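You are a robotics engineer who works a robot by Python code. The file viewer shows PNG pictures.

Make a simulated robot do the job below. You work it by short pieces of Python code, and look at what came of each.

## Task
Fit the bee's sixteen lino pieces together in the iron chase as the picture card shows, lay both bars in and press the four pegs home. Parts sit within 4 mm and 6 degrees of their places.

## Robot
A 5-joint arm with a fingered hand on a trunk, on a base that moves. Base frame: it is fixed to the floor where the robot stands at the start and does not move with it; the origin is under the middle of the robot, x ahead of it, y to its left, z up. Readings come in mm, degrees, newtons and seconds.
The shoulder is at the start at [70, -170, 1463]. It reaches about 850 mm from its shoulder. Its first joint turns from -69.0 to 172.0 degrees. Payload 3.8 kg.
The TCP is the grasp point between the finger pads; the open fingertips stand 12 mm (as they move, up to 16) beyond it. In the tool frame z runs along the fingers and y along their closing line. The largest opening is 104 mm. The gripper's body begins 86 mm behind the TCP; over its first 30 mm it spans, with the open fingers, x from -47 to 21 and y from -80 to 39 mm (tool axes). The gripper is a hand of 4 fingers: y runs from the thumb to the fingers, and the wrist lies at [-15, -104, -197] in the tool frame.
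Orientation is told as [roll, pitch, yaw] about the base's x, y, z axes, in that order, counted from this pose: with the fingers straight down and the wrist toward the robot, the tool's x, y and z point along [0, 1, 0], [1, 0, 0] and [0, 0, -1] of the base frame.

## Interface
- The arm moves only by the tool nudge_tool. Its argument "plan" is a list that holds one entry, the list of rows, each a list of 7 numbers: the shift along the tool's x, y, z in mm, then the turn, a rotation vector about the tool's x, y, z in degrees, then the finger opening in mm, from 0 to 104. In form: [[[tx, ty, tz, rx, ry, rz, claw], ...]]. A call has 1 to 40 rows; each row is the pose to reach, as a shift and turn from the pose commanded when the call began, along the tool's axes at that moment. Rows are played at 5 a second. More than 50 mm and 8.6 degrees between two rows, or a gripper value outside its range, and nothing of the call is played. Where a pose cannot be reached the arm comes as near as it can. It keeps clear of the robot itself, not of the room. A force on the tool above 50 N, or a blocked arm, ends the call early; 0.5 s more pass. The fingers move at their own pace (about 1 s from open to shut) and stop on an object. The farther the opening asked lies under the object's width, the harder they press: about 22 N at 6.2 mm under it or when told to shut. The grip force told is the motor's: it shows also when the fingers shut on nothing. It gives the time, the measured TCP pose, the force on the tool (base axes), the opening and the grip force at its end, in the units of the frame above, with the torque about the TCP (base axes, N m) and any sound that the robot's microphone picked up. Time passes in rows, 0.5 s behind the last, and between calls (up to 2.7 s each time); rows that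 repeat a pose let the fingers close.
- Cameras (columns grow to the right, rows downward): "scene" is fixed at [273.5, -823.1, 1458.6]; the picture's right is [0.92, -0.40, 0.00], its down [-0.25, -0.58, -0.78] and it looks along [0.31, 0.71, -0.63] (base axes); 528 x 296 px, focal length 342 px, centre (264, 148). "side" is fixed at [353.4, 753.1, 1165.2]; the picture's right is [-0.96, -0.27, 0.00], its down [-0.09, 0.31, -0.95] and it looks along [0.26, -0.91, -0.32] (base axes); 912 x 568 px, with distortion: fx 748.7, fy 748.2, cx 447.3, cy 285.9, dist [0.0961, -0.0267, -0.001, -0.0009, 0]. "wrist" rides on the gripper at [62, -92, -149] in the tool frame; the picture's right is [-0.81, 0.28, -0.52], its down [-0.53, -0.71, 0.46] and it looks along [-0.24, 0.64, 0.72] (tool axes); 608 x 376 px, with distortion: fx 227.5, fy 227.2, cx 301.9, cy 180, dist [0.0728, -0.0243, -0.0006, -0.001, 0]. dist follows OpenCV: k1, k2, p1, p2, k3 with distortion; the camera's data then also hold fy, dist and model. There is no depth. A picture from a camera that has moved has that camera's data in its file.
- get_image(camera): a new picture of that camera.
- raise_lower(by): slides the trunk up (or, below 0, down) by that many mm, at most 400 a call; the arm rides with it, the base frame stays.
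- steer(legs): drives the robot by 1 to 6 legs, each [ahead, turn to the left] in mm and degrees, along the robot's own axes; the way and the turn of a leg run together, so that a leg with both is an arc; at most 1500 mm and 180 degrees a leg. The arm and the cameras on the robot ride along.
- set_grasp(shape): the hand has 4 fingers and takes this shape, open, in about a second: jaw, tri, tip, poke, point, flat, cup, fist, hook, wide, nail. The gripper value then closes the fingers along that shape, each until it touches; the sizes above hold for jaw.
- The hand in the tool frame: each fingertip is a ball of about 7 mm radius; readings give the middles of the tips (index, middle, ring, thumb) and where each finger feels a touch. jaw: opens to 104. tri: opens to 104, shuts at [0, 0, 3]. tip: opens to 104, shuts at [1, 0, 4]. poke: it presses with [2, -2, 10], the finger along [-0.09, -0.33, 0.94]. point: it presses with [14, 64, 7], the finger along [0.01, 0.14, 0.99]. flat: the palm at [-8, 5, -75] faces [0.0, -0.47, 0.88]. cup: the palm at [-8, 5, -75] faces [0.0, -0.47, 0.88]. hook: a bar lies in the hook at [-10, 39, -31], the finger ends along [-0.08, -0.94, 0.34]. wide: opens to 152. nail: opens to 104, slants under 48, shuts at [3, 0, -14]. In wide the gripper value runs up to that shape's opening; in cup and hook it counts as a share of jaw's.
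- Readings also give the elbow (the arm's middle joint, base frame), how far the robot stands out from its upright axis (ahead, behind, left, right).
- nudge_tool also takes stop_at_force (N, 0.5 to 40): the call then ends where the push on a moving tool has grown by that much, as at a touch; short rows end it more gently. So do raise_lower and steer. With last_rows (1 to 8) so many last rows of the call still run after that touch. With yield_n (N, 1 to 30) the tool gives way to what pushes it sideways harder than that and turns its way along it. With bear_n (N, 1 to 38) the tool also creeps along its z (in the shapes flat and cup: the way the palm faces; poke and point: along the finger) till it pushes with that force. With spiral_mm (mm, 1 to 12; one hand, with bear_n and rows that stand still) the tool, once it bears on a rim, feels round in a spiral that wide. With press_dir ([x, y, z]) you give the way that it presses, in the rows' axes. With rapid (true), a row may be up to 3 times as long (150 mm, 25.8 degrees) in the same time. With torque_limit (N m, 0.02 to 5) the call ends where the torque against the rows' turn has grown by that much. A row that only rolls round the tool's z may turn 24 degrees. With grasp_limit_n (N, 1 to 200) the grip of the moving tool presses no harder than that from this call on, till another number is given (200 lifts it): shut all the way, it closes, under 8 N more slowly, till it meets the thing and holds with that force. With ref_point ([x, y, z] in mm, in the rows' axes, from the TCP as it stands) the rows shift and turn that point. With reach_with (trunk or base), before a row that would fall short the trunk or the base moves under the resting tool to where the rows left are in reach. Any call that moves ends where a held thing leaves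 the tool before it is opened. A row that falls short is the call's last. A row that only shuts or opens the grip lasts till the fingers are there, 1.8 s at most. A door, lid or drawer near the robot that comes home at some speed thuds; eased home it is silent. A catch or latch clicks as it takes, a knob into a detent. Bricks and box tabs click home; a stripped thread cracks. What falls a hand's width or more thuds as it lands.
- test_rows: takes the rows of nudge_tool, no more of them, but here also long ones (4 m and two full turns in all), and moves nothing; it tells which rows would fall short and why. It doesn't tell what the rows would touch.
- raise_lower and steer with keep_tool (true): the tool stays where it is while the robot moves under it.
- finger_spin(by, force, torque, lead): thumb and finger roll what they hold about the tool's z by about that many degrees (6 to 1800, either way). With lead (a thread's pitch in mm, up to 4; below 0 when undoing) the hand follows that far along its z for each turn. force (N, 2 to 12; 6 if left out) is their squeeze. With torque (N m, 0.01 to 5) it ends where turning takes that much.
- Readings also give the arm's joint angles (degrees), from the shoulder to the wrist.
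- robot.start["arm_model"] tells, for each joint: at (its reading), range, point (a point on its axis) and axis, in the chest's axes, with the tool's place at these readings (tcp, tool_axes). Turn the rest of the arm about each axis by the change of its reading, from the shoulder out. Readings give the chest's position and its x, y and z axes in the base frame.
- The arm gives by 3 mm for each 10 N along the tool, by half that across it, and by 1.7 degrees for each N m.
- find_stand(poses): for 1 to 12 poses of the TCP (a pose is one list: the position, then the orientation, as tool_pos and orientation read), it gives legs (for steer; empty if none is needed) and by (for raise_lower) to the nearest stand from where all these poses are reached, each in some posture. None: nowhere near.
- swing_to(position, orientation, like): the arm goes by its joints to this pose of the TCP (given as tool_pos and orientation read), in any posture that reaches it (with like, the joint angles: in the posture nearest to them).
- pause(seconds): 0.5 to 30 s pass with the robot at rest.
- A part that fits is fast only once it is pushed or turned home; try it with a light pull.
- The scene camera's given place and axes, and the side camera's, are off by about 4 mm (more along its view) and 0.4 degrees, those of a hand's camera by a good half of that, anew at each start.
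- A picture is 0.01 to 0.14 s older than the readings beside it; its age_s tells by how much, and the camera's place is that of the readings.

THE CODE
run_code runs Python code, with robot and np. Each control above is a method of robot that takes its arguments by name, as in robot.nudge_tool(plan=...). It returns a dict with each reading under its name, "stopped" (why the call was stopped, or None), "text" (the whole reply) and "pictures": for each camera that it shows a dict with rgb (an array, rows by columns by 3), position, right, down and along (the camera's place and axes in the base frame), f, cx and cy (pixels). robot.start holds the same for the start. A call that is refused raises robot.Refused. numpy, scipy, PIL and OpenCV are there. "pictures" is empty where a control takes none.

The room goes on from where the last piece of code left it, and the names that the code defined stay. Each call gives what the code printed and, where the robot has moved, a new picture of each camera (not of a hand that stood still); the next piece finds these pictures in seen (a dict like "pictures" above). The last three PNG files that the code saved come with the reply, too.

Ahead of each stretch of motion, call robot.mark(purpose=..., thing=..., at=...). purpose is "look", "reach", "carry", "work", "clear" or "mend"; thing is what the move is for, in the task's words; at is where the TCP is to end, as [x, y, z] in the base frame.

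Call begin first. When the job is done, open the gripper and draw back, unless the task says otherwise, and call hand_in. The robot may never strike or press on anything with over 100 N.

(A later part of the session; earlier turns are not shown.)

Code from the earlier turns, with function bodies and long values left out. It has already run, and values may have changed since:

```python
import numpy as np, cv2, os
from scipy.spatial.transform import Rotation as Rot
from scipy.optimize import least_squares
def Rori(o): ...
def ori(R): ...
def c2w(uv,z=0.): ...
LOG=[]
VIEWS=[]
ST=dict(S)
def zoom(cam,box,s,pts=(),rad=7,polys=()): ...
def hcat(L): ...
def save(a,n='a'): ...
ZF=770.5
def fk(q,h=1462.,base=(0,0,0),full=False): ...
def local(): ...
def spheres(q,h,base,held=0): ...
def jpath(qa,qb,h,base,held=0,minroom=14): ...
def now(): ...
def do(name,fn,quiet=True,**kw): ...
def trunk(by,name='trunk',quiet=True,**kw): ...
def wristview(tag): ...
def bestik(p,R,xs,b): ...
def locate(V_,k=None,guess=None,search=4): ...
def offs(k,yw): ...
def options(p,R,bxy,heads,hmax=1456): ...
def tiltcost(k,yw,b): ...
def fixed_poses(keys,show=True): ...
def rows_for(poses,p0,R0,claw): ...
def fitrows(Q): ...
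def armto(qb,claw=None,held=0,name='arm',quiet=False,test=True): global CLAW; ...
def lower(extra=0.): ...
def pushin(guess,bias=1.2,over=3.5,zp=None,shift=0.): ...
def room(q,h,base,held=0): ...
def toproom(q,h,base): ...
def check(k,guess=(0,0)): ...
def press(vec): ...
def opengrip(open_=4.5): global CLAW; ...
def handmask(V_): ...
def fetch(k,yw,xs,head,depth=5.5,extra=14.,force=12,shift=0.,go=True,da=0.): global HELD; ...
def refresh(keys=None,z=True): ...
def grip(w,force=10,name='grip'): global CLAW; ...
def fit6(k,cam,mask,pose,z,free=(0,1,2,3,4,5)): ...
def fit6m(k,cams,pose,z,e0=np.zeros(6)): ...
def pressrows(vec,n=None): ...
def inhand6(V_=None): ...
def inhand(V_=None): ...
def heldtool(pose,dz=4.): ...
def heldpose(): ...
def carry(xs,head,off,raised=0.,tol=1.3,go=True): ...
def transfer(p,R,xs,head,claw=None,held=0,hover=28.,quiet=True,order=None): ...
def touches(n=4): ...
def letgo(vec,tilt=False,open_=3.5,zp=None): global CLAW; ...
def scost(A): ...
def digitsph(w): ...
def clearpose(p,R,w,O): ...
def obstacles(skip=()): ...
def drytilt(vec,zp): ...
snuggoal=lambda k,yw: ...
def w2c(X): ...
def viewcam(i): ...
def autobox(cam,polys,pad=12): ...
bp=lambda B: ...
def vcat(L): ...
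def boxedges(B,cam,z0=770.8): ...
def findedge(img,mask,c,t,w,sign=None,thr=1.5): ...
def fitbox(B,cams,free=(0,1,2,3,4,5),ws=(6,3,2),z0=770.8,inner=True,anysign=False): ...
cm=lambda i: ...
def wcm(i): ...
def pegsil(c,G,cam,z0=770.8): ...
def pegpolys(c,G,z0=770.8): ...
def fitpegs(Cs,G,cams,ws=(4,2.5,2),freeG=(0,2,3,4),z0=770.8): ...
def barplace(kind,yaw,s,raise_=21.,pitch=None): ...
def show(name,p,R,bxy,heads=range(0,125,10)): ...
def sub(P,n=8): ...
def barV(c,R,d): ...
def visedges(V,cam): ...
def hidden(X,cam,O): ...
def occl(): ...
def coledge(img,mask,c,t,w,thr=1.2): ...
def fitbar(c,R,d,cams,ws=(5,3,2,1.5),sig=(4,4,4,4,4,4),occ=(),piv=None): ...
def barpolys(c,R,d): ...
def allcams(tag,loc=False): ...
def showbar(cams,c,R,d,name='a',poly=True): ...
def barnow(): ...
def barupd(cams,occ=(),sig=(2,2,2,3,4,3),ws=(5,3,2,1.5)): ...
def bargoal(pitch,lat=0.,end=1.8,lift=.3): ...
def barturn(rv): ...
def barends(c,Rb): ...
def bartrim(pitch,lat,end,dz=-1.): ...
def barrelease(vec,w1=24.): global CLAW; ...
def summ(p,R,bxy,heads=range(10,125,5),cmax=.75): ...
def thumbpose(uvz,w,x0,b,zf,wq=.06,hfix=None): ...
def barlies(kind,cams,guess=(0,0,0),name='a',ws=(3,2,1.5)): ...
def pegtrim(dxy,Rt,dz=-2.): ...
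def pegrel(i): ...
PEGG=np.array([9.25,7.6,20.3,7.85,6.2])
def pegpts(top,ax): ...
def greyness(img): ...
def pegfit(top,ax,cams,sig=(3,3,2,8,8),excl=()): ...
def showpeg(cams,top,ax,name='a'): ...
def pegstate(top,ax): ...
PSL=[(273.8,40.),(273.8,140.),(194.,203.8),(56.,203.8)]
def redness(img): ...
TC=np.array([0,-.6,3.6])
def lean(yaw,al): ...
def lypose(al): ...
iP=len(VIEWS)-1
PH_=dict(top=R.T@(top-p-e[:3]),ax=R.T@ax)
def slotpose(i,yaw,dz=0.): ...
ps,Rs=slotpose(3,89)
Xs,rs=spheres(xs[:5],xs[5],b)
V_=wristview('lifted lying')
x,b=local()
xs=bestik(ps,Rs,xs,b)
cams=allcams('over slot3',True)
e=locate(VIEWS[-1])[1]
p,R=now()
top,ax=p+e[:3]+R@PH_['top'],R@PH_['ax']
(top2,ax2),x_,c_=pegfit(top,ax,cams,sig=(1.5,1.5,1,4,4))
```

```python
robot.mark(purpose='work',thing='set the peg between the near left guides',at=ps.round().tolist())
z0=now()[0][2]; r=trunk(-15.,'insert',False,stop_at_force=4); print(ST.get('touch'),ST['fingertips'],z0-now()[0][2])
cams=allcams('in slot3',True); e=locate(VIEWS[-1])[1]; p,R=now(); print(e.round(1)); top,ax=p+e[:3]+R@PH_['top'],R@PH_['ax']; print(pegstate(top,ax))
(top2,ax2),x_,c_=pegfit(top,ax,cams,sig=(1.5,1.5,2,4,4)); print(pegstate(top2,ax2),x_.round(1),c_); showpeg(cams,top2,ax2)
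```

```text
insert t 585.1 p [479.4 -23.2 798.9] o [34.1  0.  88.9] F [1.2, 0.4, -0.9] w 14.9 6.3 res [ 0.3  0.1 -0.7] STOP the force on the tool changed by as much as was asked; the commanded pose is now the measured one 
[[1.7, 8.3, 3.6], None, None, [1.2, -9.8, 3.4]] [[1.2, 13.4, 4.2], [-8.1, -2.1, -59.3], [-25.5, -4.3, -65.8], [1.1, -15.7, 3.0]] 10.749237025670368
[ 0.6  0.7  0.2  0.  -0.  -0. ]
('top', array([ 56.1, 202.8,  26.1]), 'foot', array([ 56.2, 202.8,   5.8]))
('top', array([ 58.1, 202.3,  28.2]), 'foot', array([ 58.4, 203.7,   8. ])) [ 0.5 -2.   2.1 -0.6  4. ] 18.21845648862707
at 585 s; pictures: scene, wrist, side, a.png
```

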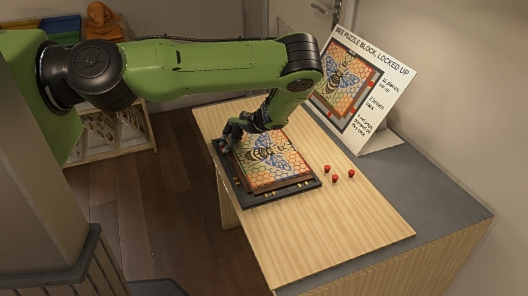

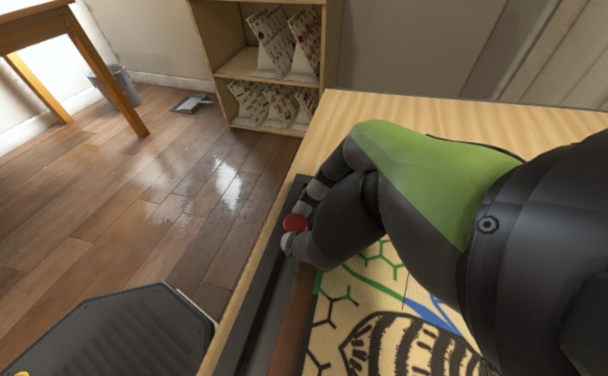

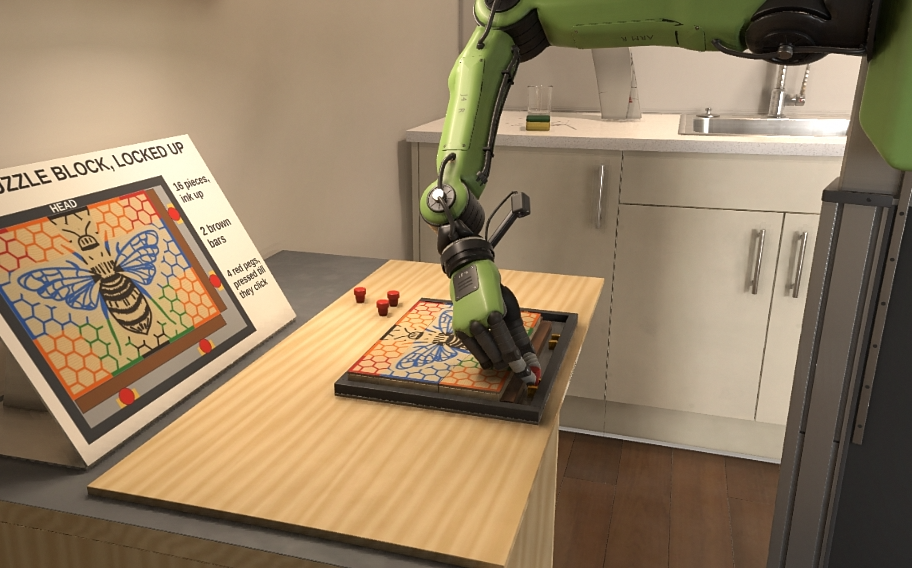

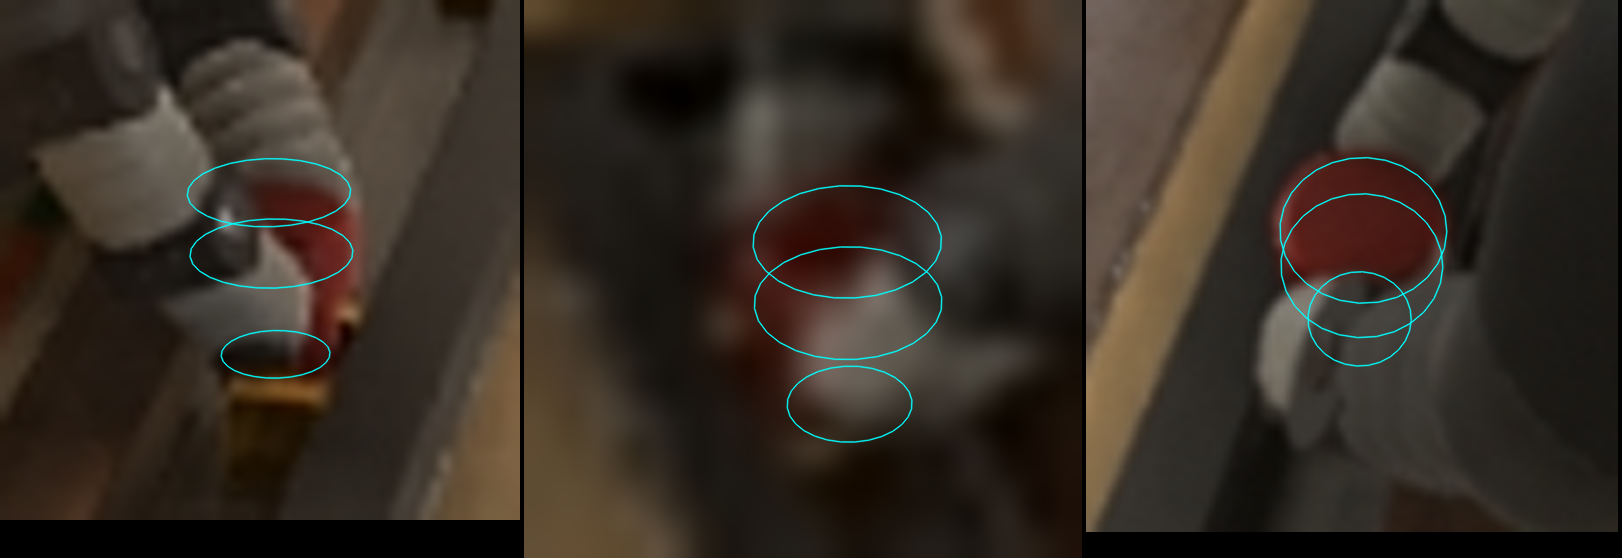

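```python
robot.mark(purpose='clear',thing='let go of the peg',at=now()[0].round().tolist())
do('release',robot.nudge_tool,False,plan=[[[0,0,0,0,0,0,c_] for c_ in(17,21,27,36)]]); CLAW=36.
cams=allcams('peg left in slot3',True); top=c2w(np.array(PSL[3]),ZF+23); (top2,ax2),x_,c_=pegfit(top,np.array([0,0,1.]),cams,sig=(1.5,1.5,4,4,4)); print(pegstate(top2,ax2),x_.round(1),c_); showpeg(cams,top2,ax2)
```

```text
release t 587.0 p [479.5 -22.9 799.1] o [34.1  0.  88.9] F [-0.4, 0.0, -0.3] w 36.3 0.0 res [ 0.  -0.5 -0.6]  
('top', array([ 57.9, 202.5,  27. ]), 'foot', array([ 53.2, 205.5,   7.5])) [ 1.2 -2.   4.  13.8  8.2] 22.821209615031535
at 587 s; pictures: scene, wrist, side, a.png
```

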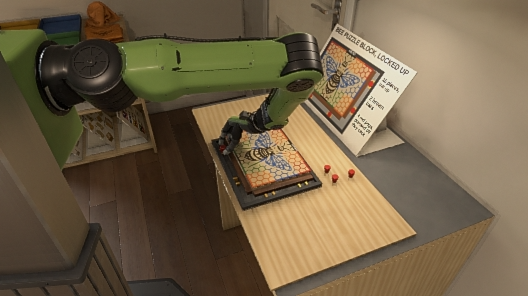

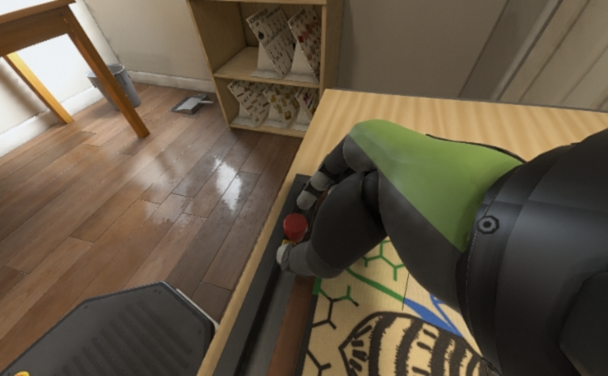

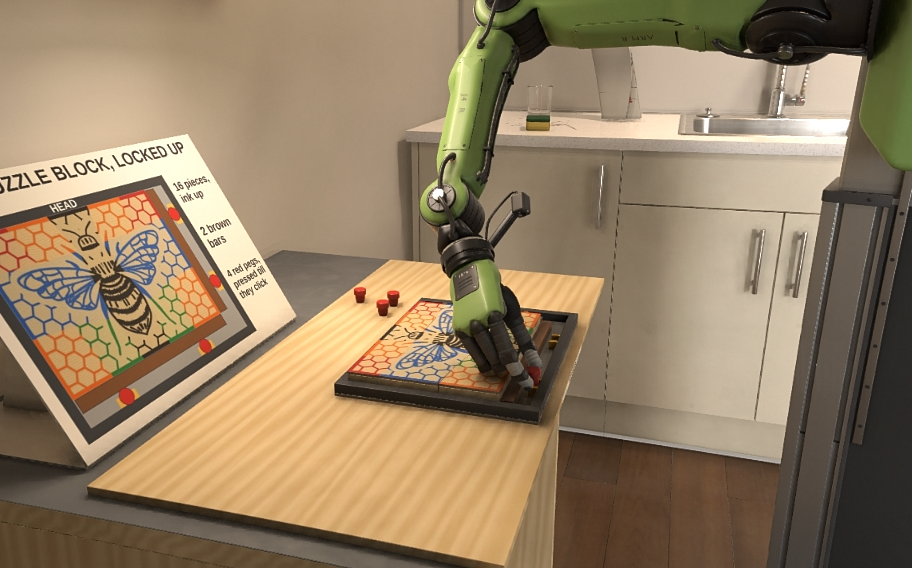

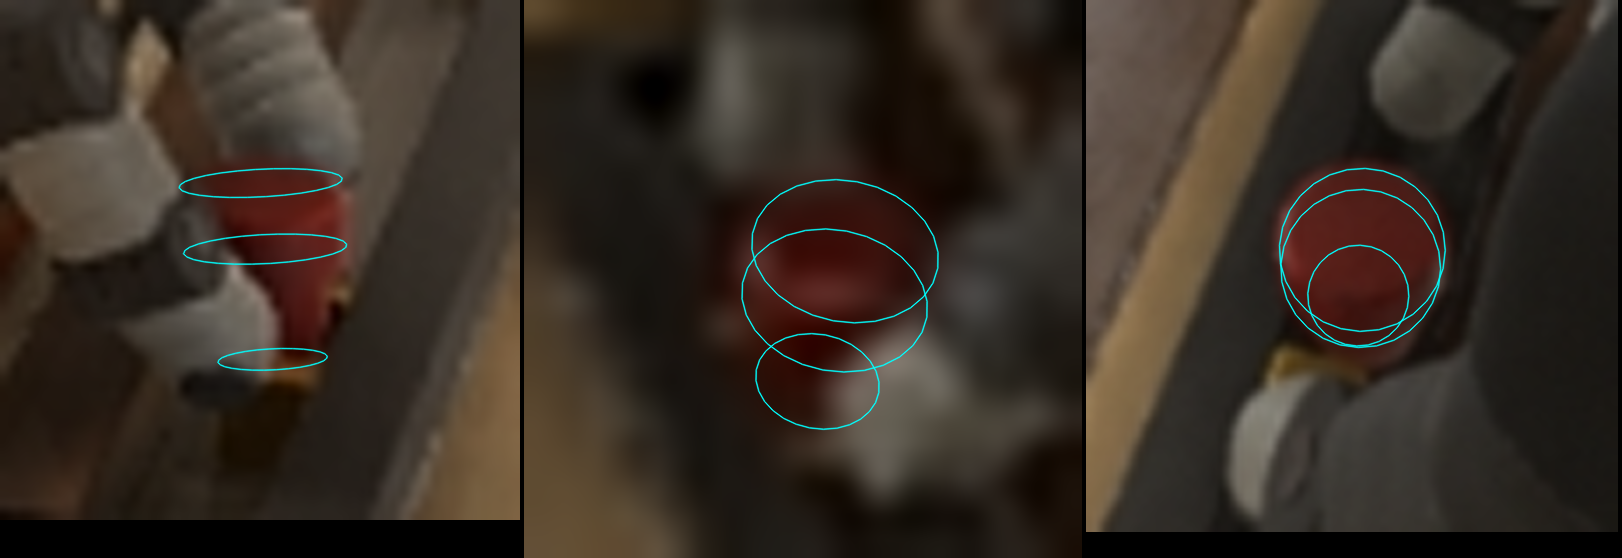

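```python
def gripslot(i,yaw,ztop,depth=3.2):
    Rs=Rori([0,0,yaw]); return c2w(np.array(PSL[i]),ztop-depth)-Rs@TC,Rs
ps,Rs=gripslot(3,89,ZF+26); x,b=local(); xs=bestik(ps,Rs,np.r_[-53.6,93.4,121.7,-21.6,79.8,1220],b); print(ps,xs,x)
hT=xs[5]+27; Q,info=jpath(x[:5],xs[:5],hT,b); print(info,[round(fk(q,hT,b)[0][2]) for q in Q])
robot.mark(purpose='reach',thing='the near left peg, to press it home',at=ps.round().tolist())
trunk(hT-x[5],'up',True); armto(xs[:5],None,0)
cams=allcams('over peg in slot3',True); e=locate(VIEWS[-1])[1]; p,R=now(); print(e.round(1),(p+e[:3]-ps).round(1))
top=c2w(np.array(PSL[3]),ZF+25); (top2,ax2),x_,c_=pegfit(top,np.array([0,0,1.]),cams,sig=(1.5,1.5,4,3,3)); print(pegstate(top2,ax2),x_.round(1),c_); showpeg(cams,top2,ax2)
```

```text
[476.39 -22.94 801.15] [ -53.63   93.21  121.53  -21.42   79.63 1221.97] [ -52.5    94.7    99.2    28.    102.5  1187.19]
{'room': 16, 'tilt': 34, 'length': 41, 'rows': 11} [859, 855, 850, 846, 841, 837, 833, 831, 829, 829, 828]
arm t 590.9 {'room': 16, 'tilt': 34, 'length': 41, 'rows': 11} 11 dq 0.3
[ 0.3  0.5  0.2  0.  -0.   0. ] [ 0.1  0.7 26.8]
('top', array([ 55.1, 203.3,  27.3]), 'foot', array([ 55.7, 204.5,   7. ])) [ 0.5  0.9  2.3 -1.4  3.3] 20.166440640096223
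at 591 s; pictures: scene, wrist, side, a.png
```

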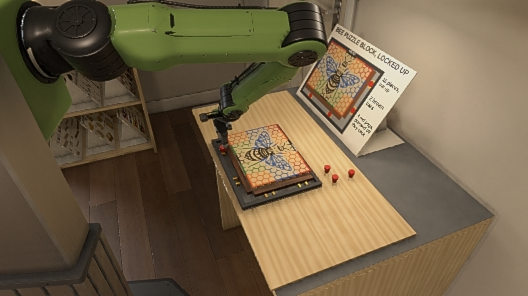

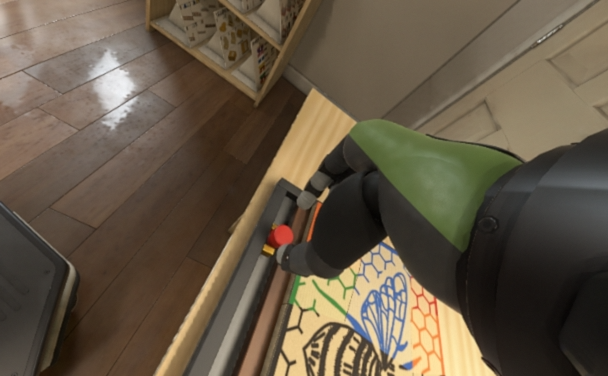

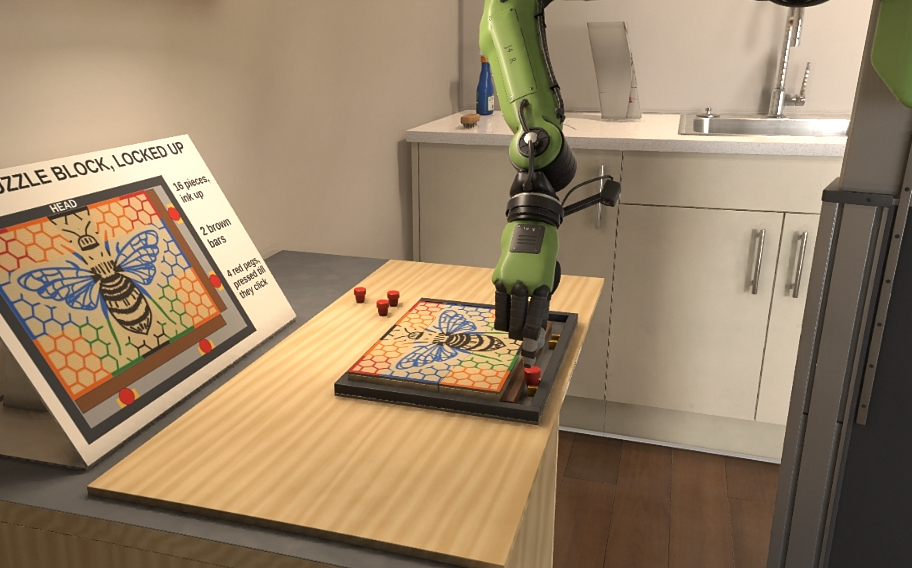

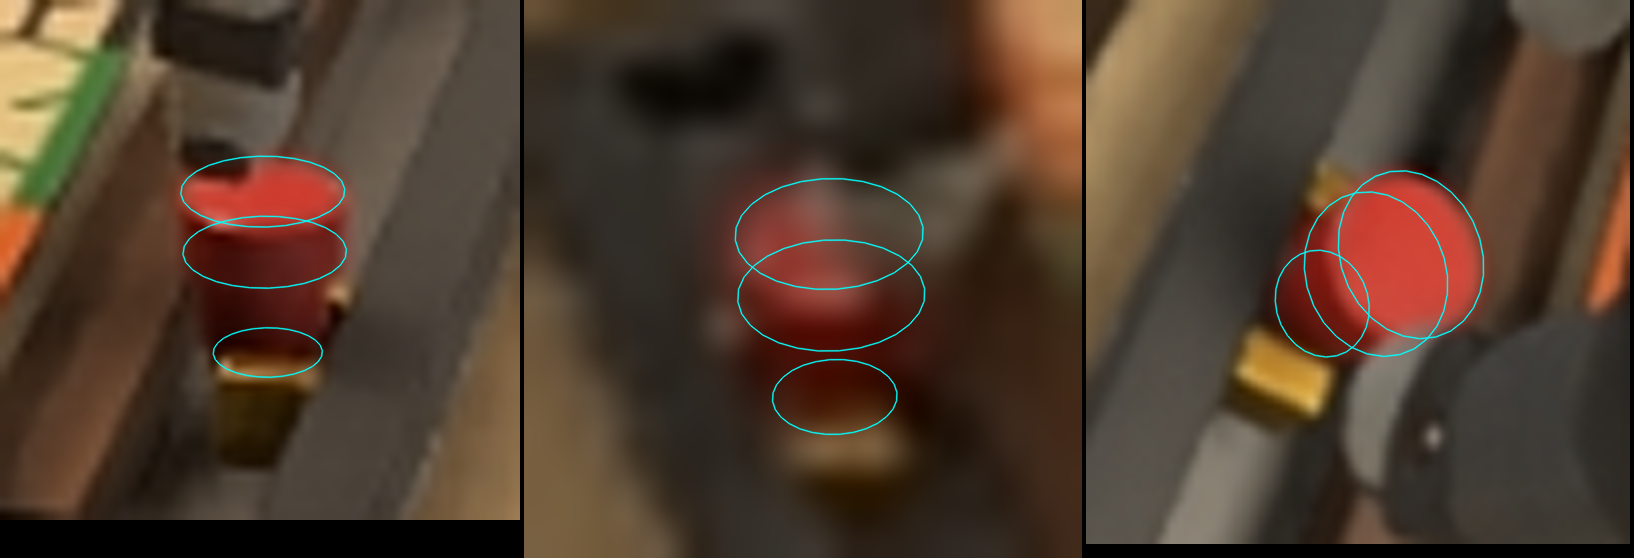

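```python
trunk(ZF+27-2.8+3.6-now()[0][2]-e[2],'onto',False,stop_at_force=3)
grip(18,13); print(ST.get('touch'),ST['fingertips']); z0=now()[0][2]
robot.mark(purpose='work',thing='press the near left peg home',at=(now()[0]-[0,0,7]).round().tolist())
r=trunk(-13.,'press',False,stop_at_force=18); print(ST.get('touch'),ST['fingertips'],z0-now()[0][2]); print(r['text'][-300:])
cams=allcams('pressed slot3',True); top=c2w(np.array(PSL[3]),ZF+20.3); showpeg(cams,top,np.array([0,0,1.]))
```

```text
onto t 593.0 p [476.  -22.7 803.3] o [ 0.1 -0.  89.1] F [0.4, -0.3, 0.5] w 36.4 0.0 res [-0.7 -0.5  0.7]  
grip t 594.6 p [475.8 -22.7 803.2] o [ 0.1 -0.1 89.1] F [-0.7, 1.3, 0.4] w 12.4 12.9 res [-0.1 -0.1  0.6]  
[[0.0, 7.1, 4.1], None, None, [1.0, -11.4, 1.8]] [[0.7, 10.6, 4.6], [-9.8, -2.5, -53.3], [-25.4, -7.4, -60.2], [0.1, -15.8, 2.6]]
press t 596.2 p [474.4 -19.3 795.9] o [ 0.  -0.1 89.1] F [0.4, 0.0, 4.6] w 12.3 13.1 res [ 0.1  0.4 -0.2] STOP the force on the tool changed by as much as was asked; the commanded pose is now the measured one 
[[1.2, 5.7, 3.7], None, None, [-0.1, -12.2, 3.0]] [[1.6, 10.0, 4.3], [-7.7, -3.4, -58.3], [-24.7, -5.0, -66.4], [0.4, -18.0, 3.2]] 7.3571102284813605
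72.1]
stands out: [394.0, 272.0, 309.0, 576.0]
chest position: [45.5, -246.1, 1213.5]
chest axes: [[0.3086, 0.9512, 0.0007], [-0.9512, 0.3086, -0.0003], [-0.0005, -0.0006, 1.0]]
stops so far: 1
stopped: the force on the tool changed by as much as was asked; the commanded pose is now the measured one
at 596 s; pictures: scene, wrist, side, a.png
```

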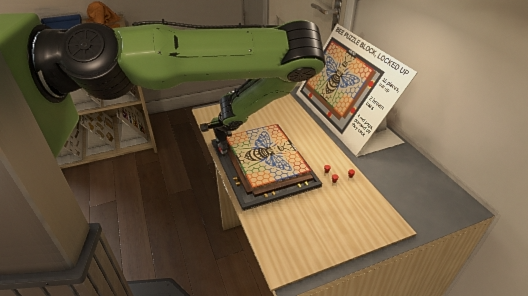

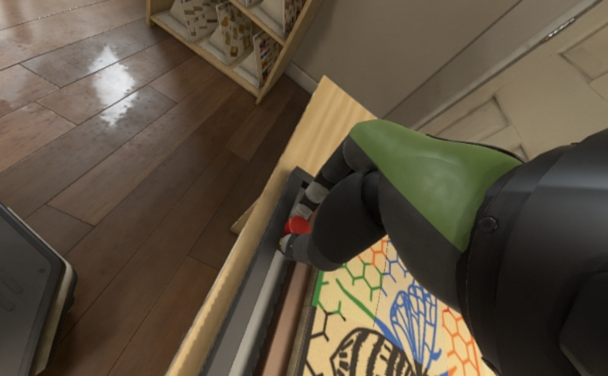

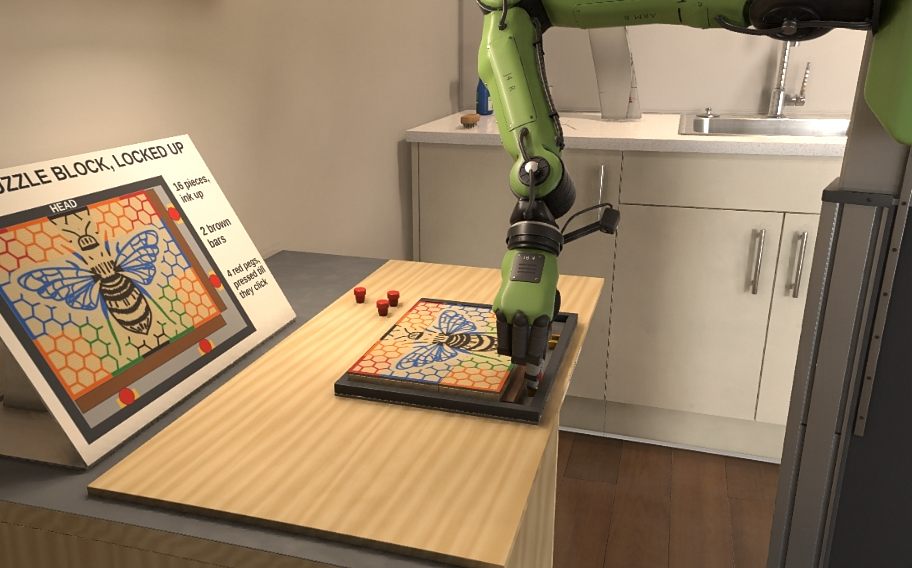

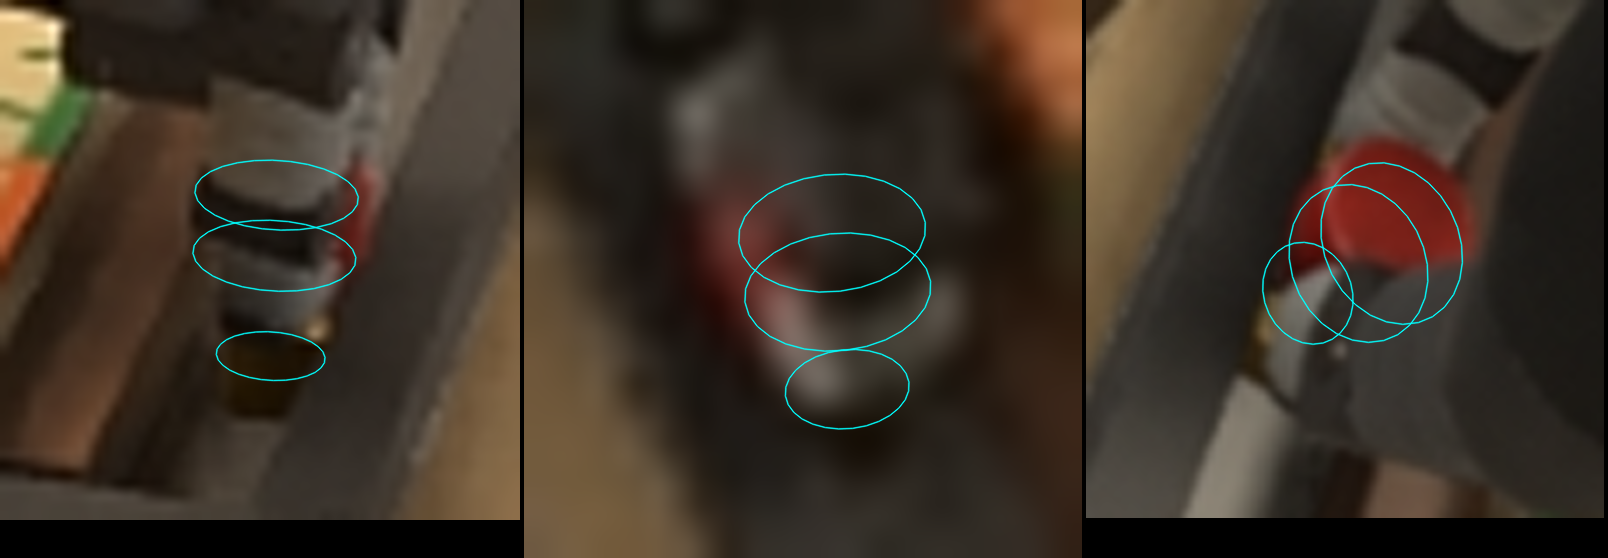

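```python
for zz in(22,26):
    (top2,ax2),x_,c_=pegfit(c2w(np.array(PSL[3]),ZF+zz),np.array([0,0,1.]),cams,sig=(.5,.5,4,1,1)); print(pegstate(top2,ax2),x_.round(1),c_)
showpeg(cams,top2,ax2); print(locate(VIEWS[-1])[1].round(1)); print([k_ for d in LOG for k_ in d if 'sound' in k_.lower() or 'hear' in k_.lower()], set(k_ for d in LOG for k_ in d))
```

```text
('top', array([ 56.1, 205.6,  25.3]), 'foot', array([ 56.1, 205.3,   5. ])) [-1.8 -0.   3.3  0.  -0.8] 21.227399048233558
('top', array([ 56.1, 205.6,  25.4]), 'foot', array([ 56.1, 205.3,   5.1])) [-1.8 -0.1 -0.6  0.  -0.7] 20.861121246795147
[ 0.5  0.2  0.3  0.  -0.   0. ]
[] {'wrist_force', 'torque', 'finger_force', 'robot x, y, heading', 'joint angles', 'elbow', 'mean force', 'est', 'tool_pos', 'touch', 'res', 'shape', "joints allow a turn about the tool's z of", 'cam', 'chest position', 'a touch in row 5; it went on from row 11', 't', 'stands out', 'a touch in row 11; it went on from row 12', 'stopped', 'name', 'a touch in row 16; it went on from row 17', 'chest axes', 'stops so far', 'stopped in row 11', 'stopped in leg 1', 'a touch in row 15; it went on from row 16', 'stopped in row 3', 'arm_model', 'trunk travel left (down, up)', 'gripper_width', 'out of reach, approached as far as the arm can', 'orientation', 'text', 'fingertips'}
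at 596 s; pictures: a.png
```

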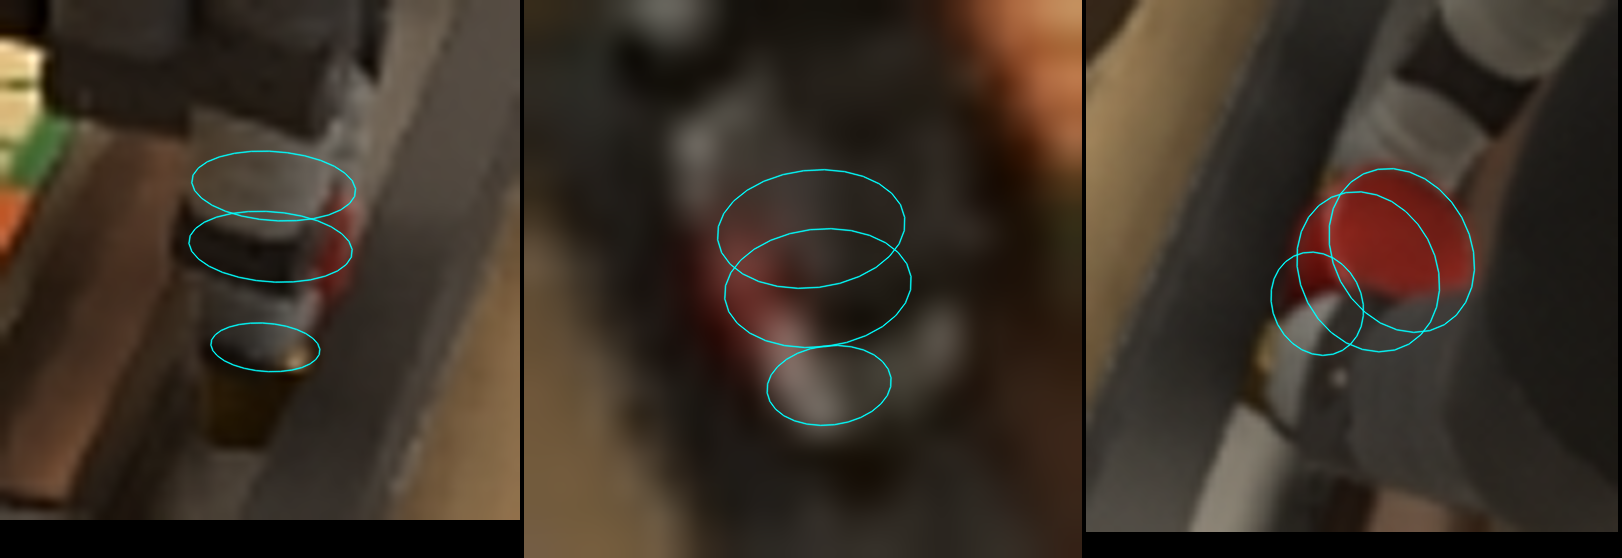

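```python
PK=np.array([2,-2,10.]); PF=np.array([-.09,-.33,.94]); PF/=np.linalg.norm(PF)
def pokepose(uv,z,yaw):
    R=Rori([0,0,yaw]); f=R@PF; n=np.cross(f,[0,0,-1]); R=Rot.from_rotvec(n/np.linalg.norm(n)*np.arccos(-f[2])).as_matrix()@R
    return c2w(np.array(uv,float),z)-R@PK,R
x,b=local()
for yaw in(70,80,89,100): print(yaw,ori(pokepose(PSL[3],800,yaw)[1]).round(),options(*pokepose(PSL[3],800,yaw),b[:2],[b[2]]).round(1))
pp_,Rp=pokepose((56,204.6),ZF+25,89); xs=options(pp_,Rp,b[:2],[b[2]])[0]; xs=bestik(pp_,Rp,xs,b); hT=max(xs[5]+30,x[5]+32); Q,info=jpath(x[:5],xs[:5],hT,b); print(x,hT,info,[round(fk(q,hT,b)[0][2]) for q in Q])
robot.mark(purpose='reach',thing="the near left peg's top",at=pp_.round().tolist())
do('release',robot.nudge_tool,True,plan=[[[0,0,0,0,0,0,30.]]]); CLAW=30.
trunk(hT-x[5],'up',False)
do('shape',robot.set_grasp,False,shape='poke'); CLAW=ST['gripper_width']; print(ST['fingertips'],CLAW)
```

```text
70 [  5. -19.  69.] [[ -36.    39.   100.2   -7.1   43.8 1343.9   71.9    0.3]]
80 [  5. -19.  79.] [[ -41.9   53.2  106.9   -4.    51.8 1293.3   71.9    0.2]]
89 [  5. -19.  88.] [[ -44.9   62.7  107.1    2.9   55.2 1270.2   71.9    0.2]]
100 [  5. -19.  99.] [[ -47.3   72.2  105.3   12.7   57.  1248.6   71.9    0.2]]
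[ -53.5    94.2   122.    -21.7    80.4  1213.37] 1299.7466335524687 {'room': 15, 'tilt': 20, 'length': 47, 'rows': 7} [879, 872, 863, 855, 848, 842, 840]
up t 599.5 p [474.6 -19.7 881.4] o [ 0.2 -0.1 89.1] F [0.3, -0.8, 0.5] w 30.8 0.0 res [-0.2  0.2 -0.9]  
shape t 601.1 p [474.4 -19.5 882. ] o [ 0.2 -0.1 89.2] F [-0.2, -0.1, 0.2] w 0.1 0.0 res [0.2 0.6 0.3]  
[[1.3, 3.9, 3.7], [-9.6, -4.0, -42.1], [-25.0, -7.3, -50.4], [10.8, 0.0, -38.3]] 0.1
at 601 s; pictures: scene, wrist, side
```

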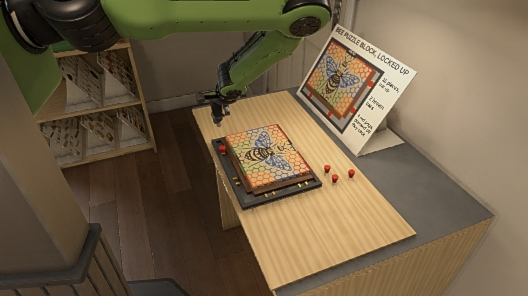

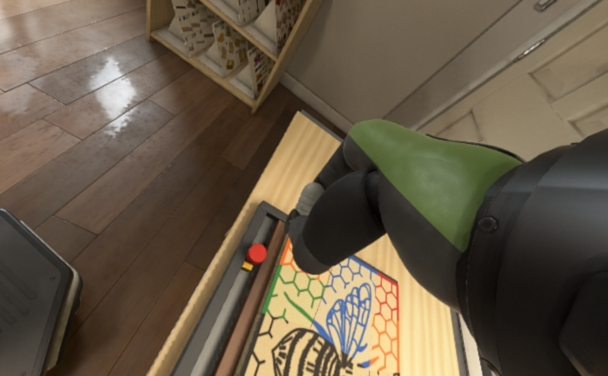

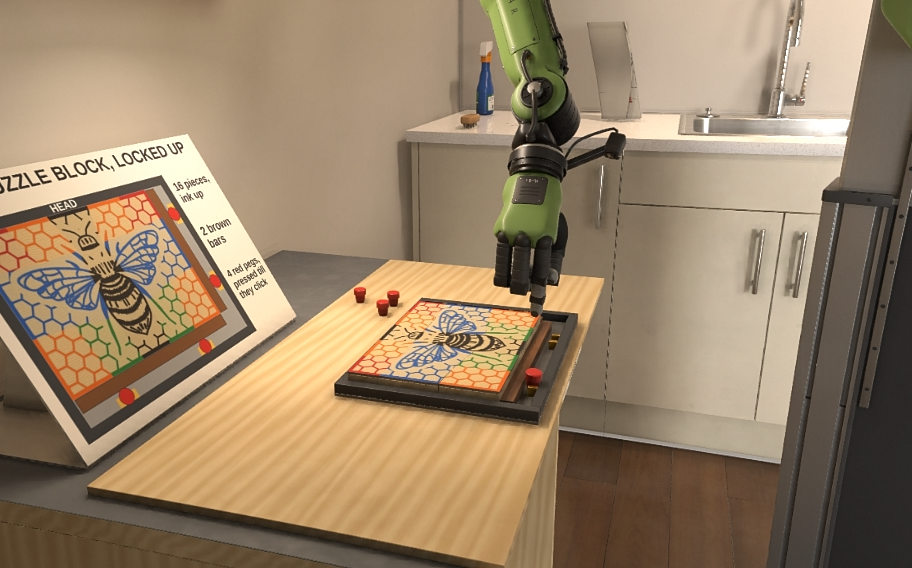

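```python
cams=allcams('peg proud',True); (top2,ax2),x_,c_=pegfit(c2w(np.array(PSL[3]),ZF+25),np.array([0,0,1.]),cams,sig=(2,2,4,6,6)); print(pegstate(top2,ax2),x_.round(1),c_); showpeg(cams,top2,ax2)
PK=np.array([1.3,.5,10.2]); pp_,Rp=pokepose(w2c(top2),top2[2],89); x,b=local(); xs=bestik(pp_,Rp,xs,b); CLAW=0.
armto(xs[:5],None,0); trunk(pp_[2]+9-now()[0][2],'down',False); print(ST['fingertips'])
cams=allcams('finger over peg',True); e=locate(VIEWS[-1])[1]; p,R=now(); F=p+e[:3]+R@ST['fingertips'][0]; print(e.round(1),w2c(F),F[2]-ZF)
save(hcat([zoom(cams[0][0],(505,335,560,400),10,pts=[F]),zoom(cams[1][0],(205,125,240,165),16,pts=[F]),zoom(cams[2][0],(255,185,330,270),8,pts=[F])]),'b')
```

```text
('top', array([ 54.5, 205.1,  25.9]), 'foot', array([ 55.5, 204.7,   5.6])) [-1.2  1.5  0.9 -2.7 -1. ] 24.74130795729225
arm t 602.9 {'room': 14, 'tilt': 20, 'length': 48, 'rows': 7} 7 dq 0.2
down t 603.7 p [478.  -24.9 819.5] o [  5.5 -19.2  88.3] F [0.0, 0.4, 0.6] w 0.1 0.0 res [-0.1 -0.  -0.8]  
[[3.1, -0.2, 2.5], [-9.2, -4.6, -47.1], [-24.6, -7.9, -54.6], [7.1, -2.4, -41.5]]
[ 0.2  0.3 -0.2  0.   0.   0. ] [ 56.46 205.32] 42.45903928236294
at 604 s; pictures: scene, wrist, side, a.png, b.png
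```

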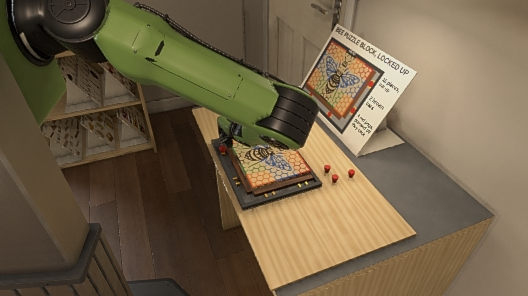

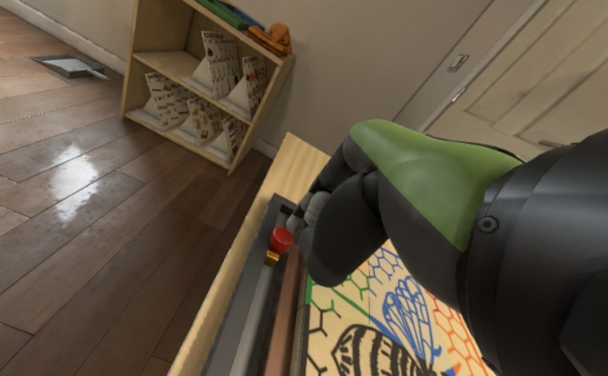

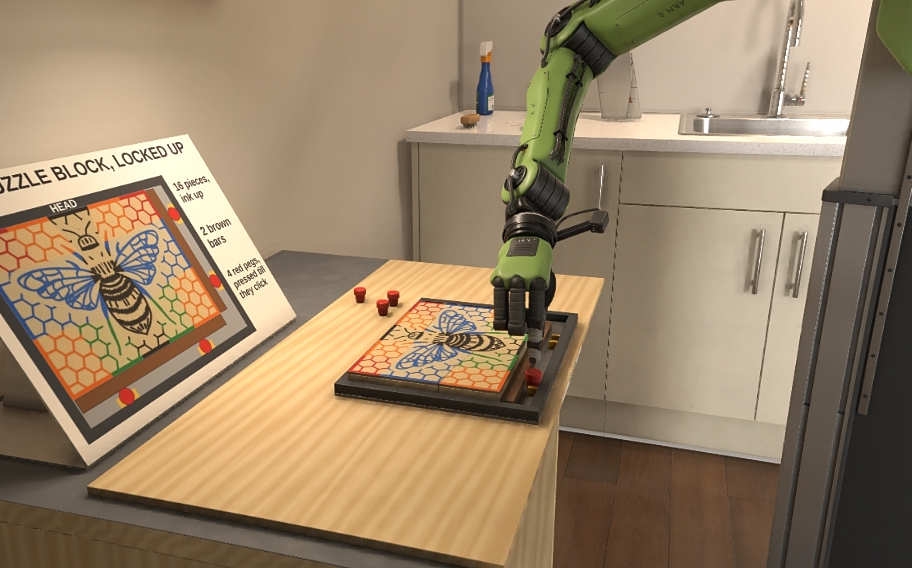

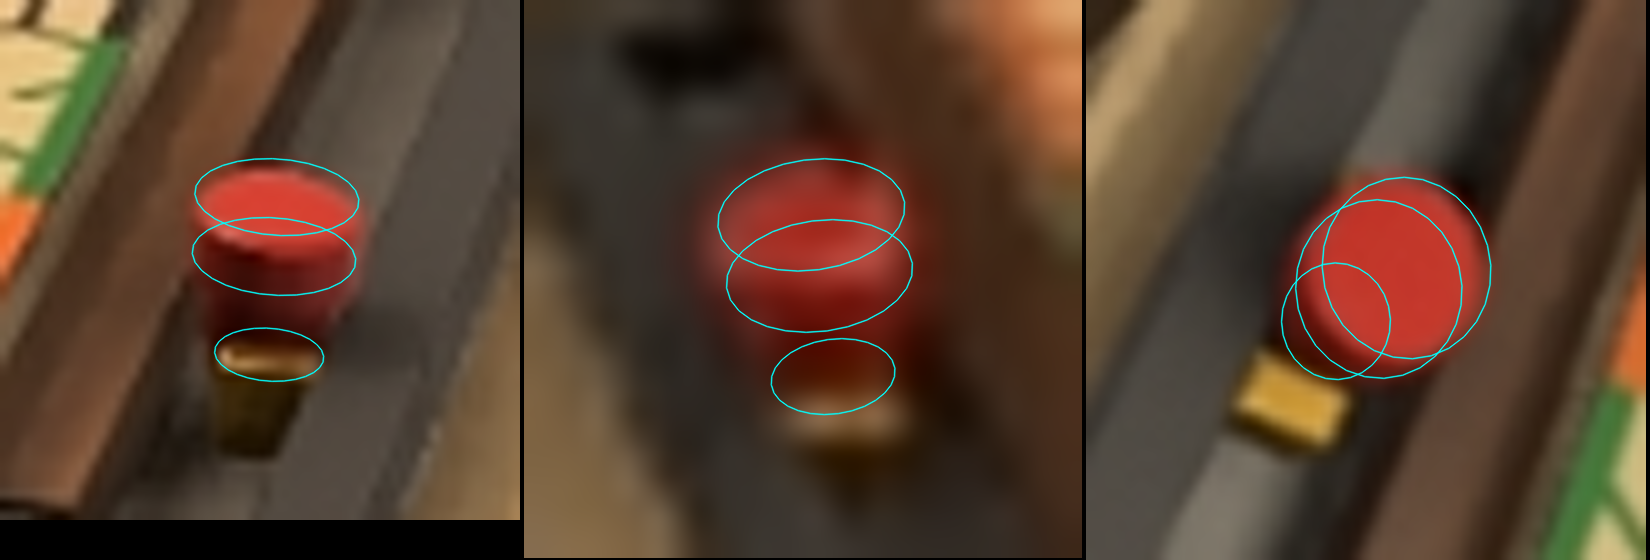

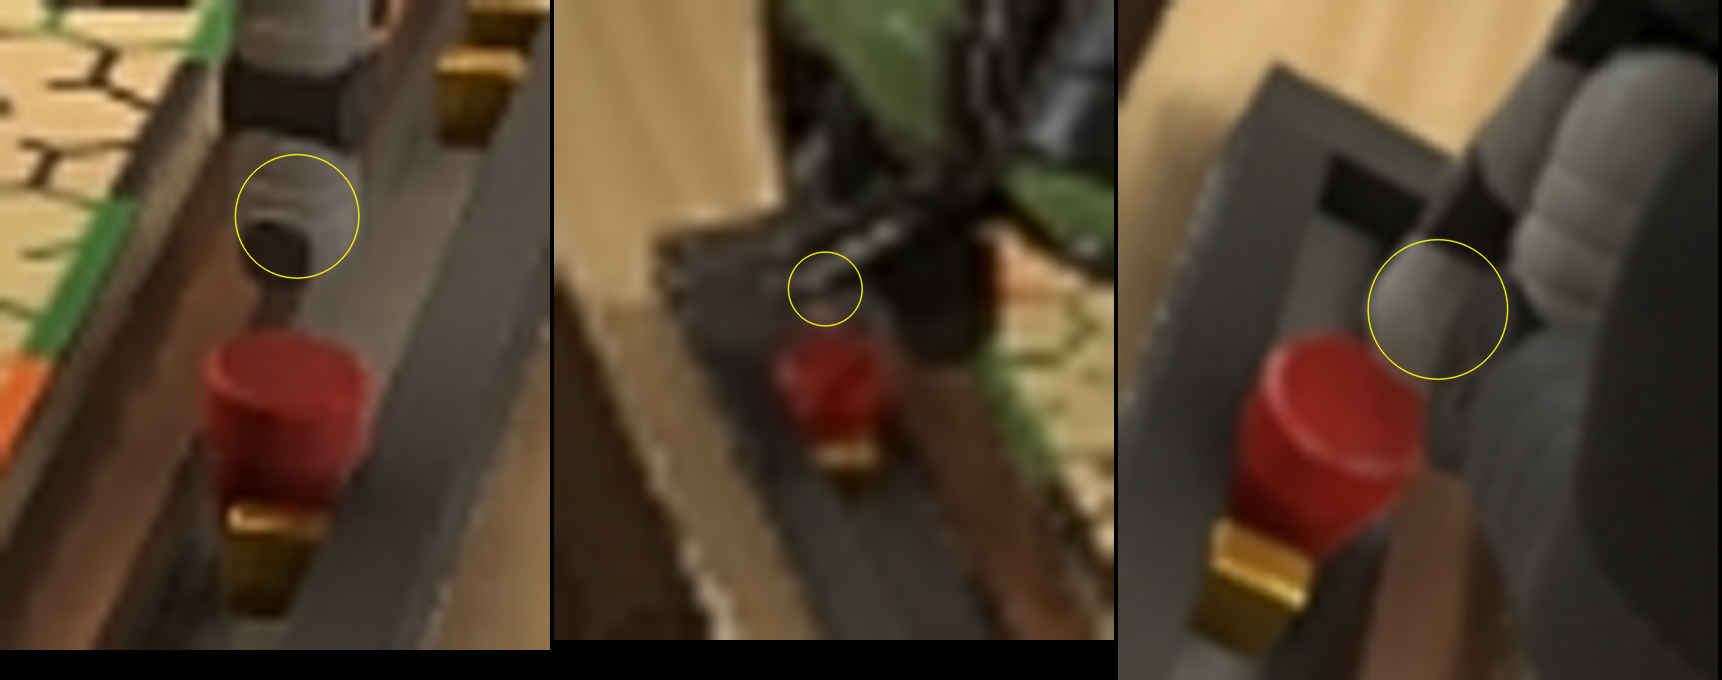

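```python
def topfit(obs,top,r=9.2):
    def res(x):
        ax=Rot.from_rotvec([x[3],x[4],0],degrees=True).as_matrix()[:,2]; a=np.cross(ax,[1,0,0]); a/=np.linalg.norm(a); b_=np.cross(ax,a); t=np.linspace(0,2*np.pi,240)[:,None]; C=x[:3]+r*(np.cos(t)*a+np.sin(t)*b_)
        return np.concatenate([[np.linalg.norm(cam.proj(C)-u,axis=1).min() for u in U] for cam,U in obs]+[.003*x[3:]])
    r_=least_squares(res,np.r_[top,-5,-5]+0.,diff_step=None,x_scale=[1,1,1,5,5],method='trf'); x=r_.x
    return x[:3],Rot.from_rotvec([x[3],x[4],0],degrees=True).as_matrix()[:,2],np.abs(r_.fun).mean()
US=np.array([(207,372),(372,385),(290,332),(295,415),(235,345),(345,348),(240,403),(348,408)])/10+[505,335]-.5
UW=(np.array([(1265,385),(1335,333),(1425,420),(1370,470),(1290,345),(1390,360),(1410,458),(1300,440)])-[1118,0])/8+[255,185]-.5
tT,aT,rs=topfit([(cams[0][0],US),(cams[2][0],UW)],top2); print(pegstate(tT,aT),np.degrees(np.arccos(aT[2])),rs)
showpeg(cams,tT,aT); showpeg(cams[:1]+cams[2:],tT,aT,'b') if False else None
LBP=barlies('L',cams,(0,-1,0),None)
```

```text
('top', array([ 54. , 206.1,  23.9]), 'foot', array([ 55.3, 204.7,   3.7])) 5.375986236972678 0.2524552201586419
L centre [124.6 186.5] ends [  0.6 186.3] [248.6 186.7] [33 48 14] 0.21
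at 604 s; pictures: a.png
```

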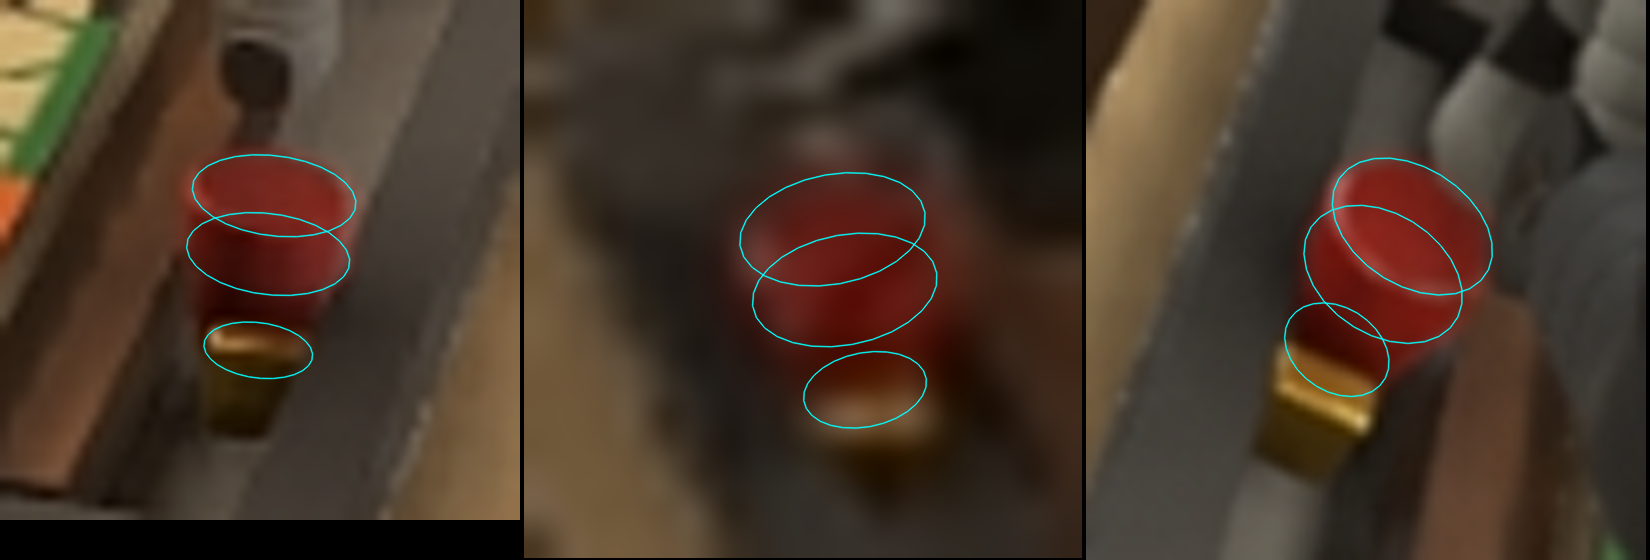

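```python
def drift(q,h,b,F=20.):
    """where the tool goes when it yields upward at a fixed orientation"""
    p0,R0=fk(q,h,b); J=[]
    for j in range(5):
        d=np.zeros(5); d[j]=.01; p1,R1=fk(q+d,h,b); J.append(np.r_[p1-p0,Rot.from_matrix(R1@R0.T).as_rotvec()]/.01)
    J=np.array(J).T; N=np.linalg.svd(J[3:])[2][3:].T; A=J[:3]@N; n=np.cross(A[:,0],A[:,1]); n/=np.linalg.norm(n); z=R0[:,2]
    d=F*(.15*np.array([0,0,1.])+.15*z*z[2]); return (d-n*(n@d)).round(1)
print('pinch press',drift(np.array([-53.6,93.2,121.5,-21.4,79.6]),1220,b,18)); x,b=local(); print('now',drift(x[:5],x[5],b))
for i in range(4):
  for yaw in(50,60,70,80,89,100,115,130):
    o=options(*pokepose(PSL[i],800,yaw),b[:2],[b[2]])
    for a in o: print(i,yaw,a[:6].round(),round(a[7],2),drift(a[:5],a[5],b))
```

```text
pinch press [-1.   2.5  2.5]
now [0.1 2.3 2.2]
0 60 [ -26.   41.   33.   47.   51. 1431.] 0.2 [ 2.5 -1.3  2.2]
0 70 [ -35.   48.   43.   49.   53. 1386.] 0.17 [ 2.7 -1.   2.1]
0 80 [ -42.   54.   48.   55.   53. 1345.] 0.17 [ 2.8 -1.   2.1]
0 89 [ -46.   60.   50.   61.   53. 1311.] 0.2 [ 2.9 -1.   2.3]
0 100 [ -50.   67.   50.   69.   51. 1271.] 0.23 [ 3.  -1.   2.6]
0 115 [ -56.   76.   49.   80.   47. 1221.] 0.26 [ 3.1 -0.9  3.2]
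0 130 [ -61.   84.   47.   91.   41. 1177.] 0.29 [ 3.1 -0.6  3.8]
1 70 [ -36.   36.   48.   45.   41. 1449.] 0.18 [ 2.2 -0.7  1.1]
1 80 [ -45.   44.   59.   45.   42. 1402.] 0.16 [ 2.  -0.5  0.8]
1 89 [ -51.   51.   65.   48.   42. 1367.] 0.18 [ 2.  -0.5  0.7]
1 100 [ -56.   58.   68.   54.   41. 1330.] 0.2 [ 2.2 -0.5  0.8]
1 115 [ -62.   69.   70.   62.   38. 1290.] 0.21 [ 2.6 -0.5  1.1]
2 80 [ -46.   40.   81.   25.   39. 1397.] 0.17 [0.8 1.2 0.6]
2 89 [ -52.   49.   86.   28.   40. 1361.] 0.19 [0.7 1.1 0.5]
2 100 [ -56.   58.   89.   33.   41. 1329.] 0.2 [0.9 0.9 0.4]
2 115 [ -61.   70.   89.   41.   40. 1294.] 0.2 [1.4 0.8 0.5]
3 70 [ -36.   38.  100.   -7.   43. 1347.] 0.28 [0.6 2.3 3.3]
3 80 [ -42.   53.  107.   -4.   51. 1296.] 0.21 [0.  2.4 2.7]
3 89 [ -45.   62.  107.    3.   55. 1272.] 0.21 [0.1 2.3 2.2]
3 100 [ -47.   72.  105.   13.   57. 1250.] 0.21 [0.5 2.3 1.9]
3 115 [ -50.   83.  101.   27.   57. 1222.] 0.2 [1.1 2.2 1.8]
3 130 [ -51.   94.   97.   40.   55. 1190.] 0.2 [1.6 2.3 2.3]
at 604 s; pictures: none, as the robot has not moved
```

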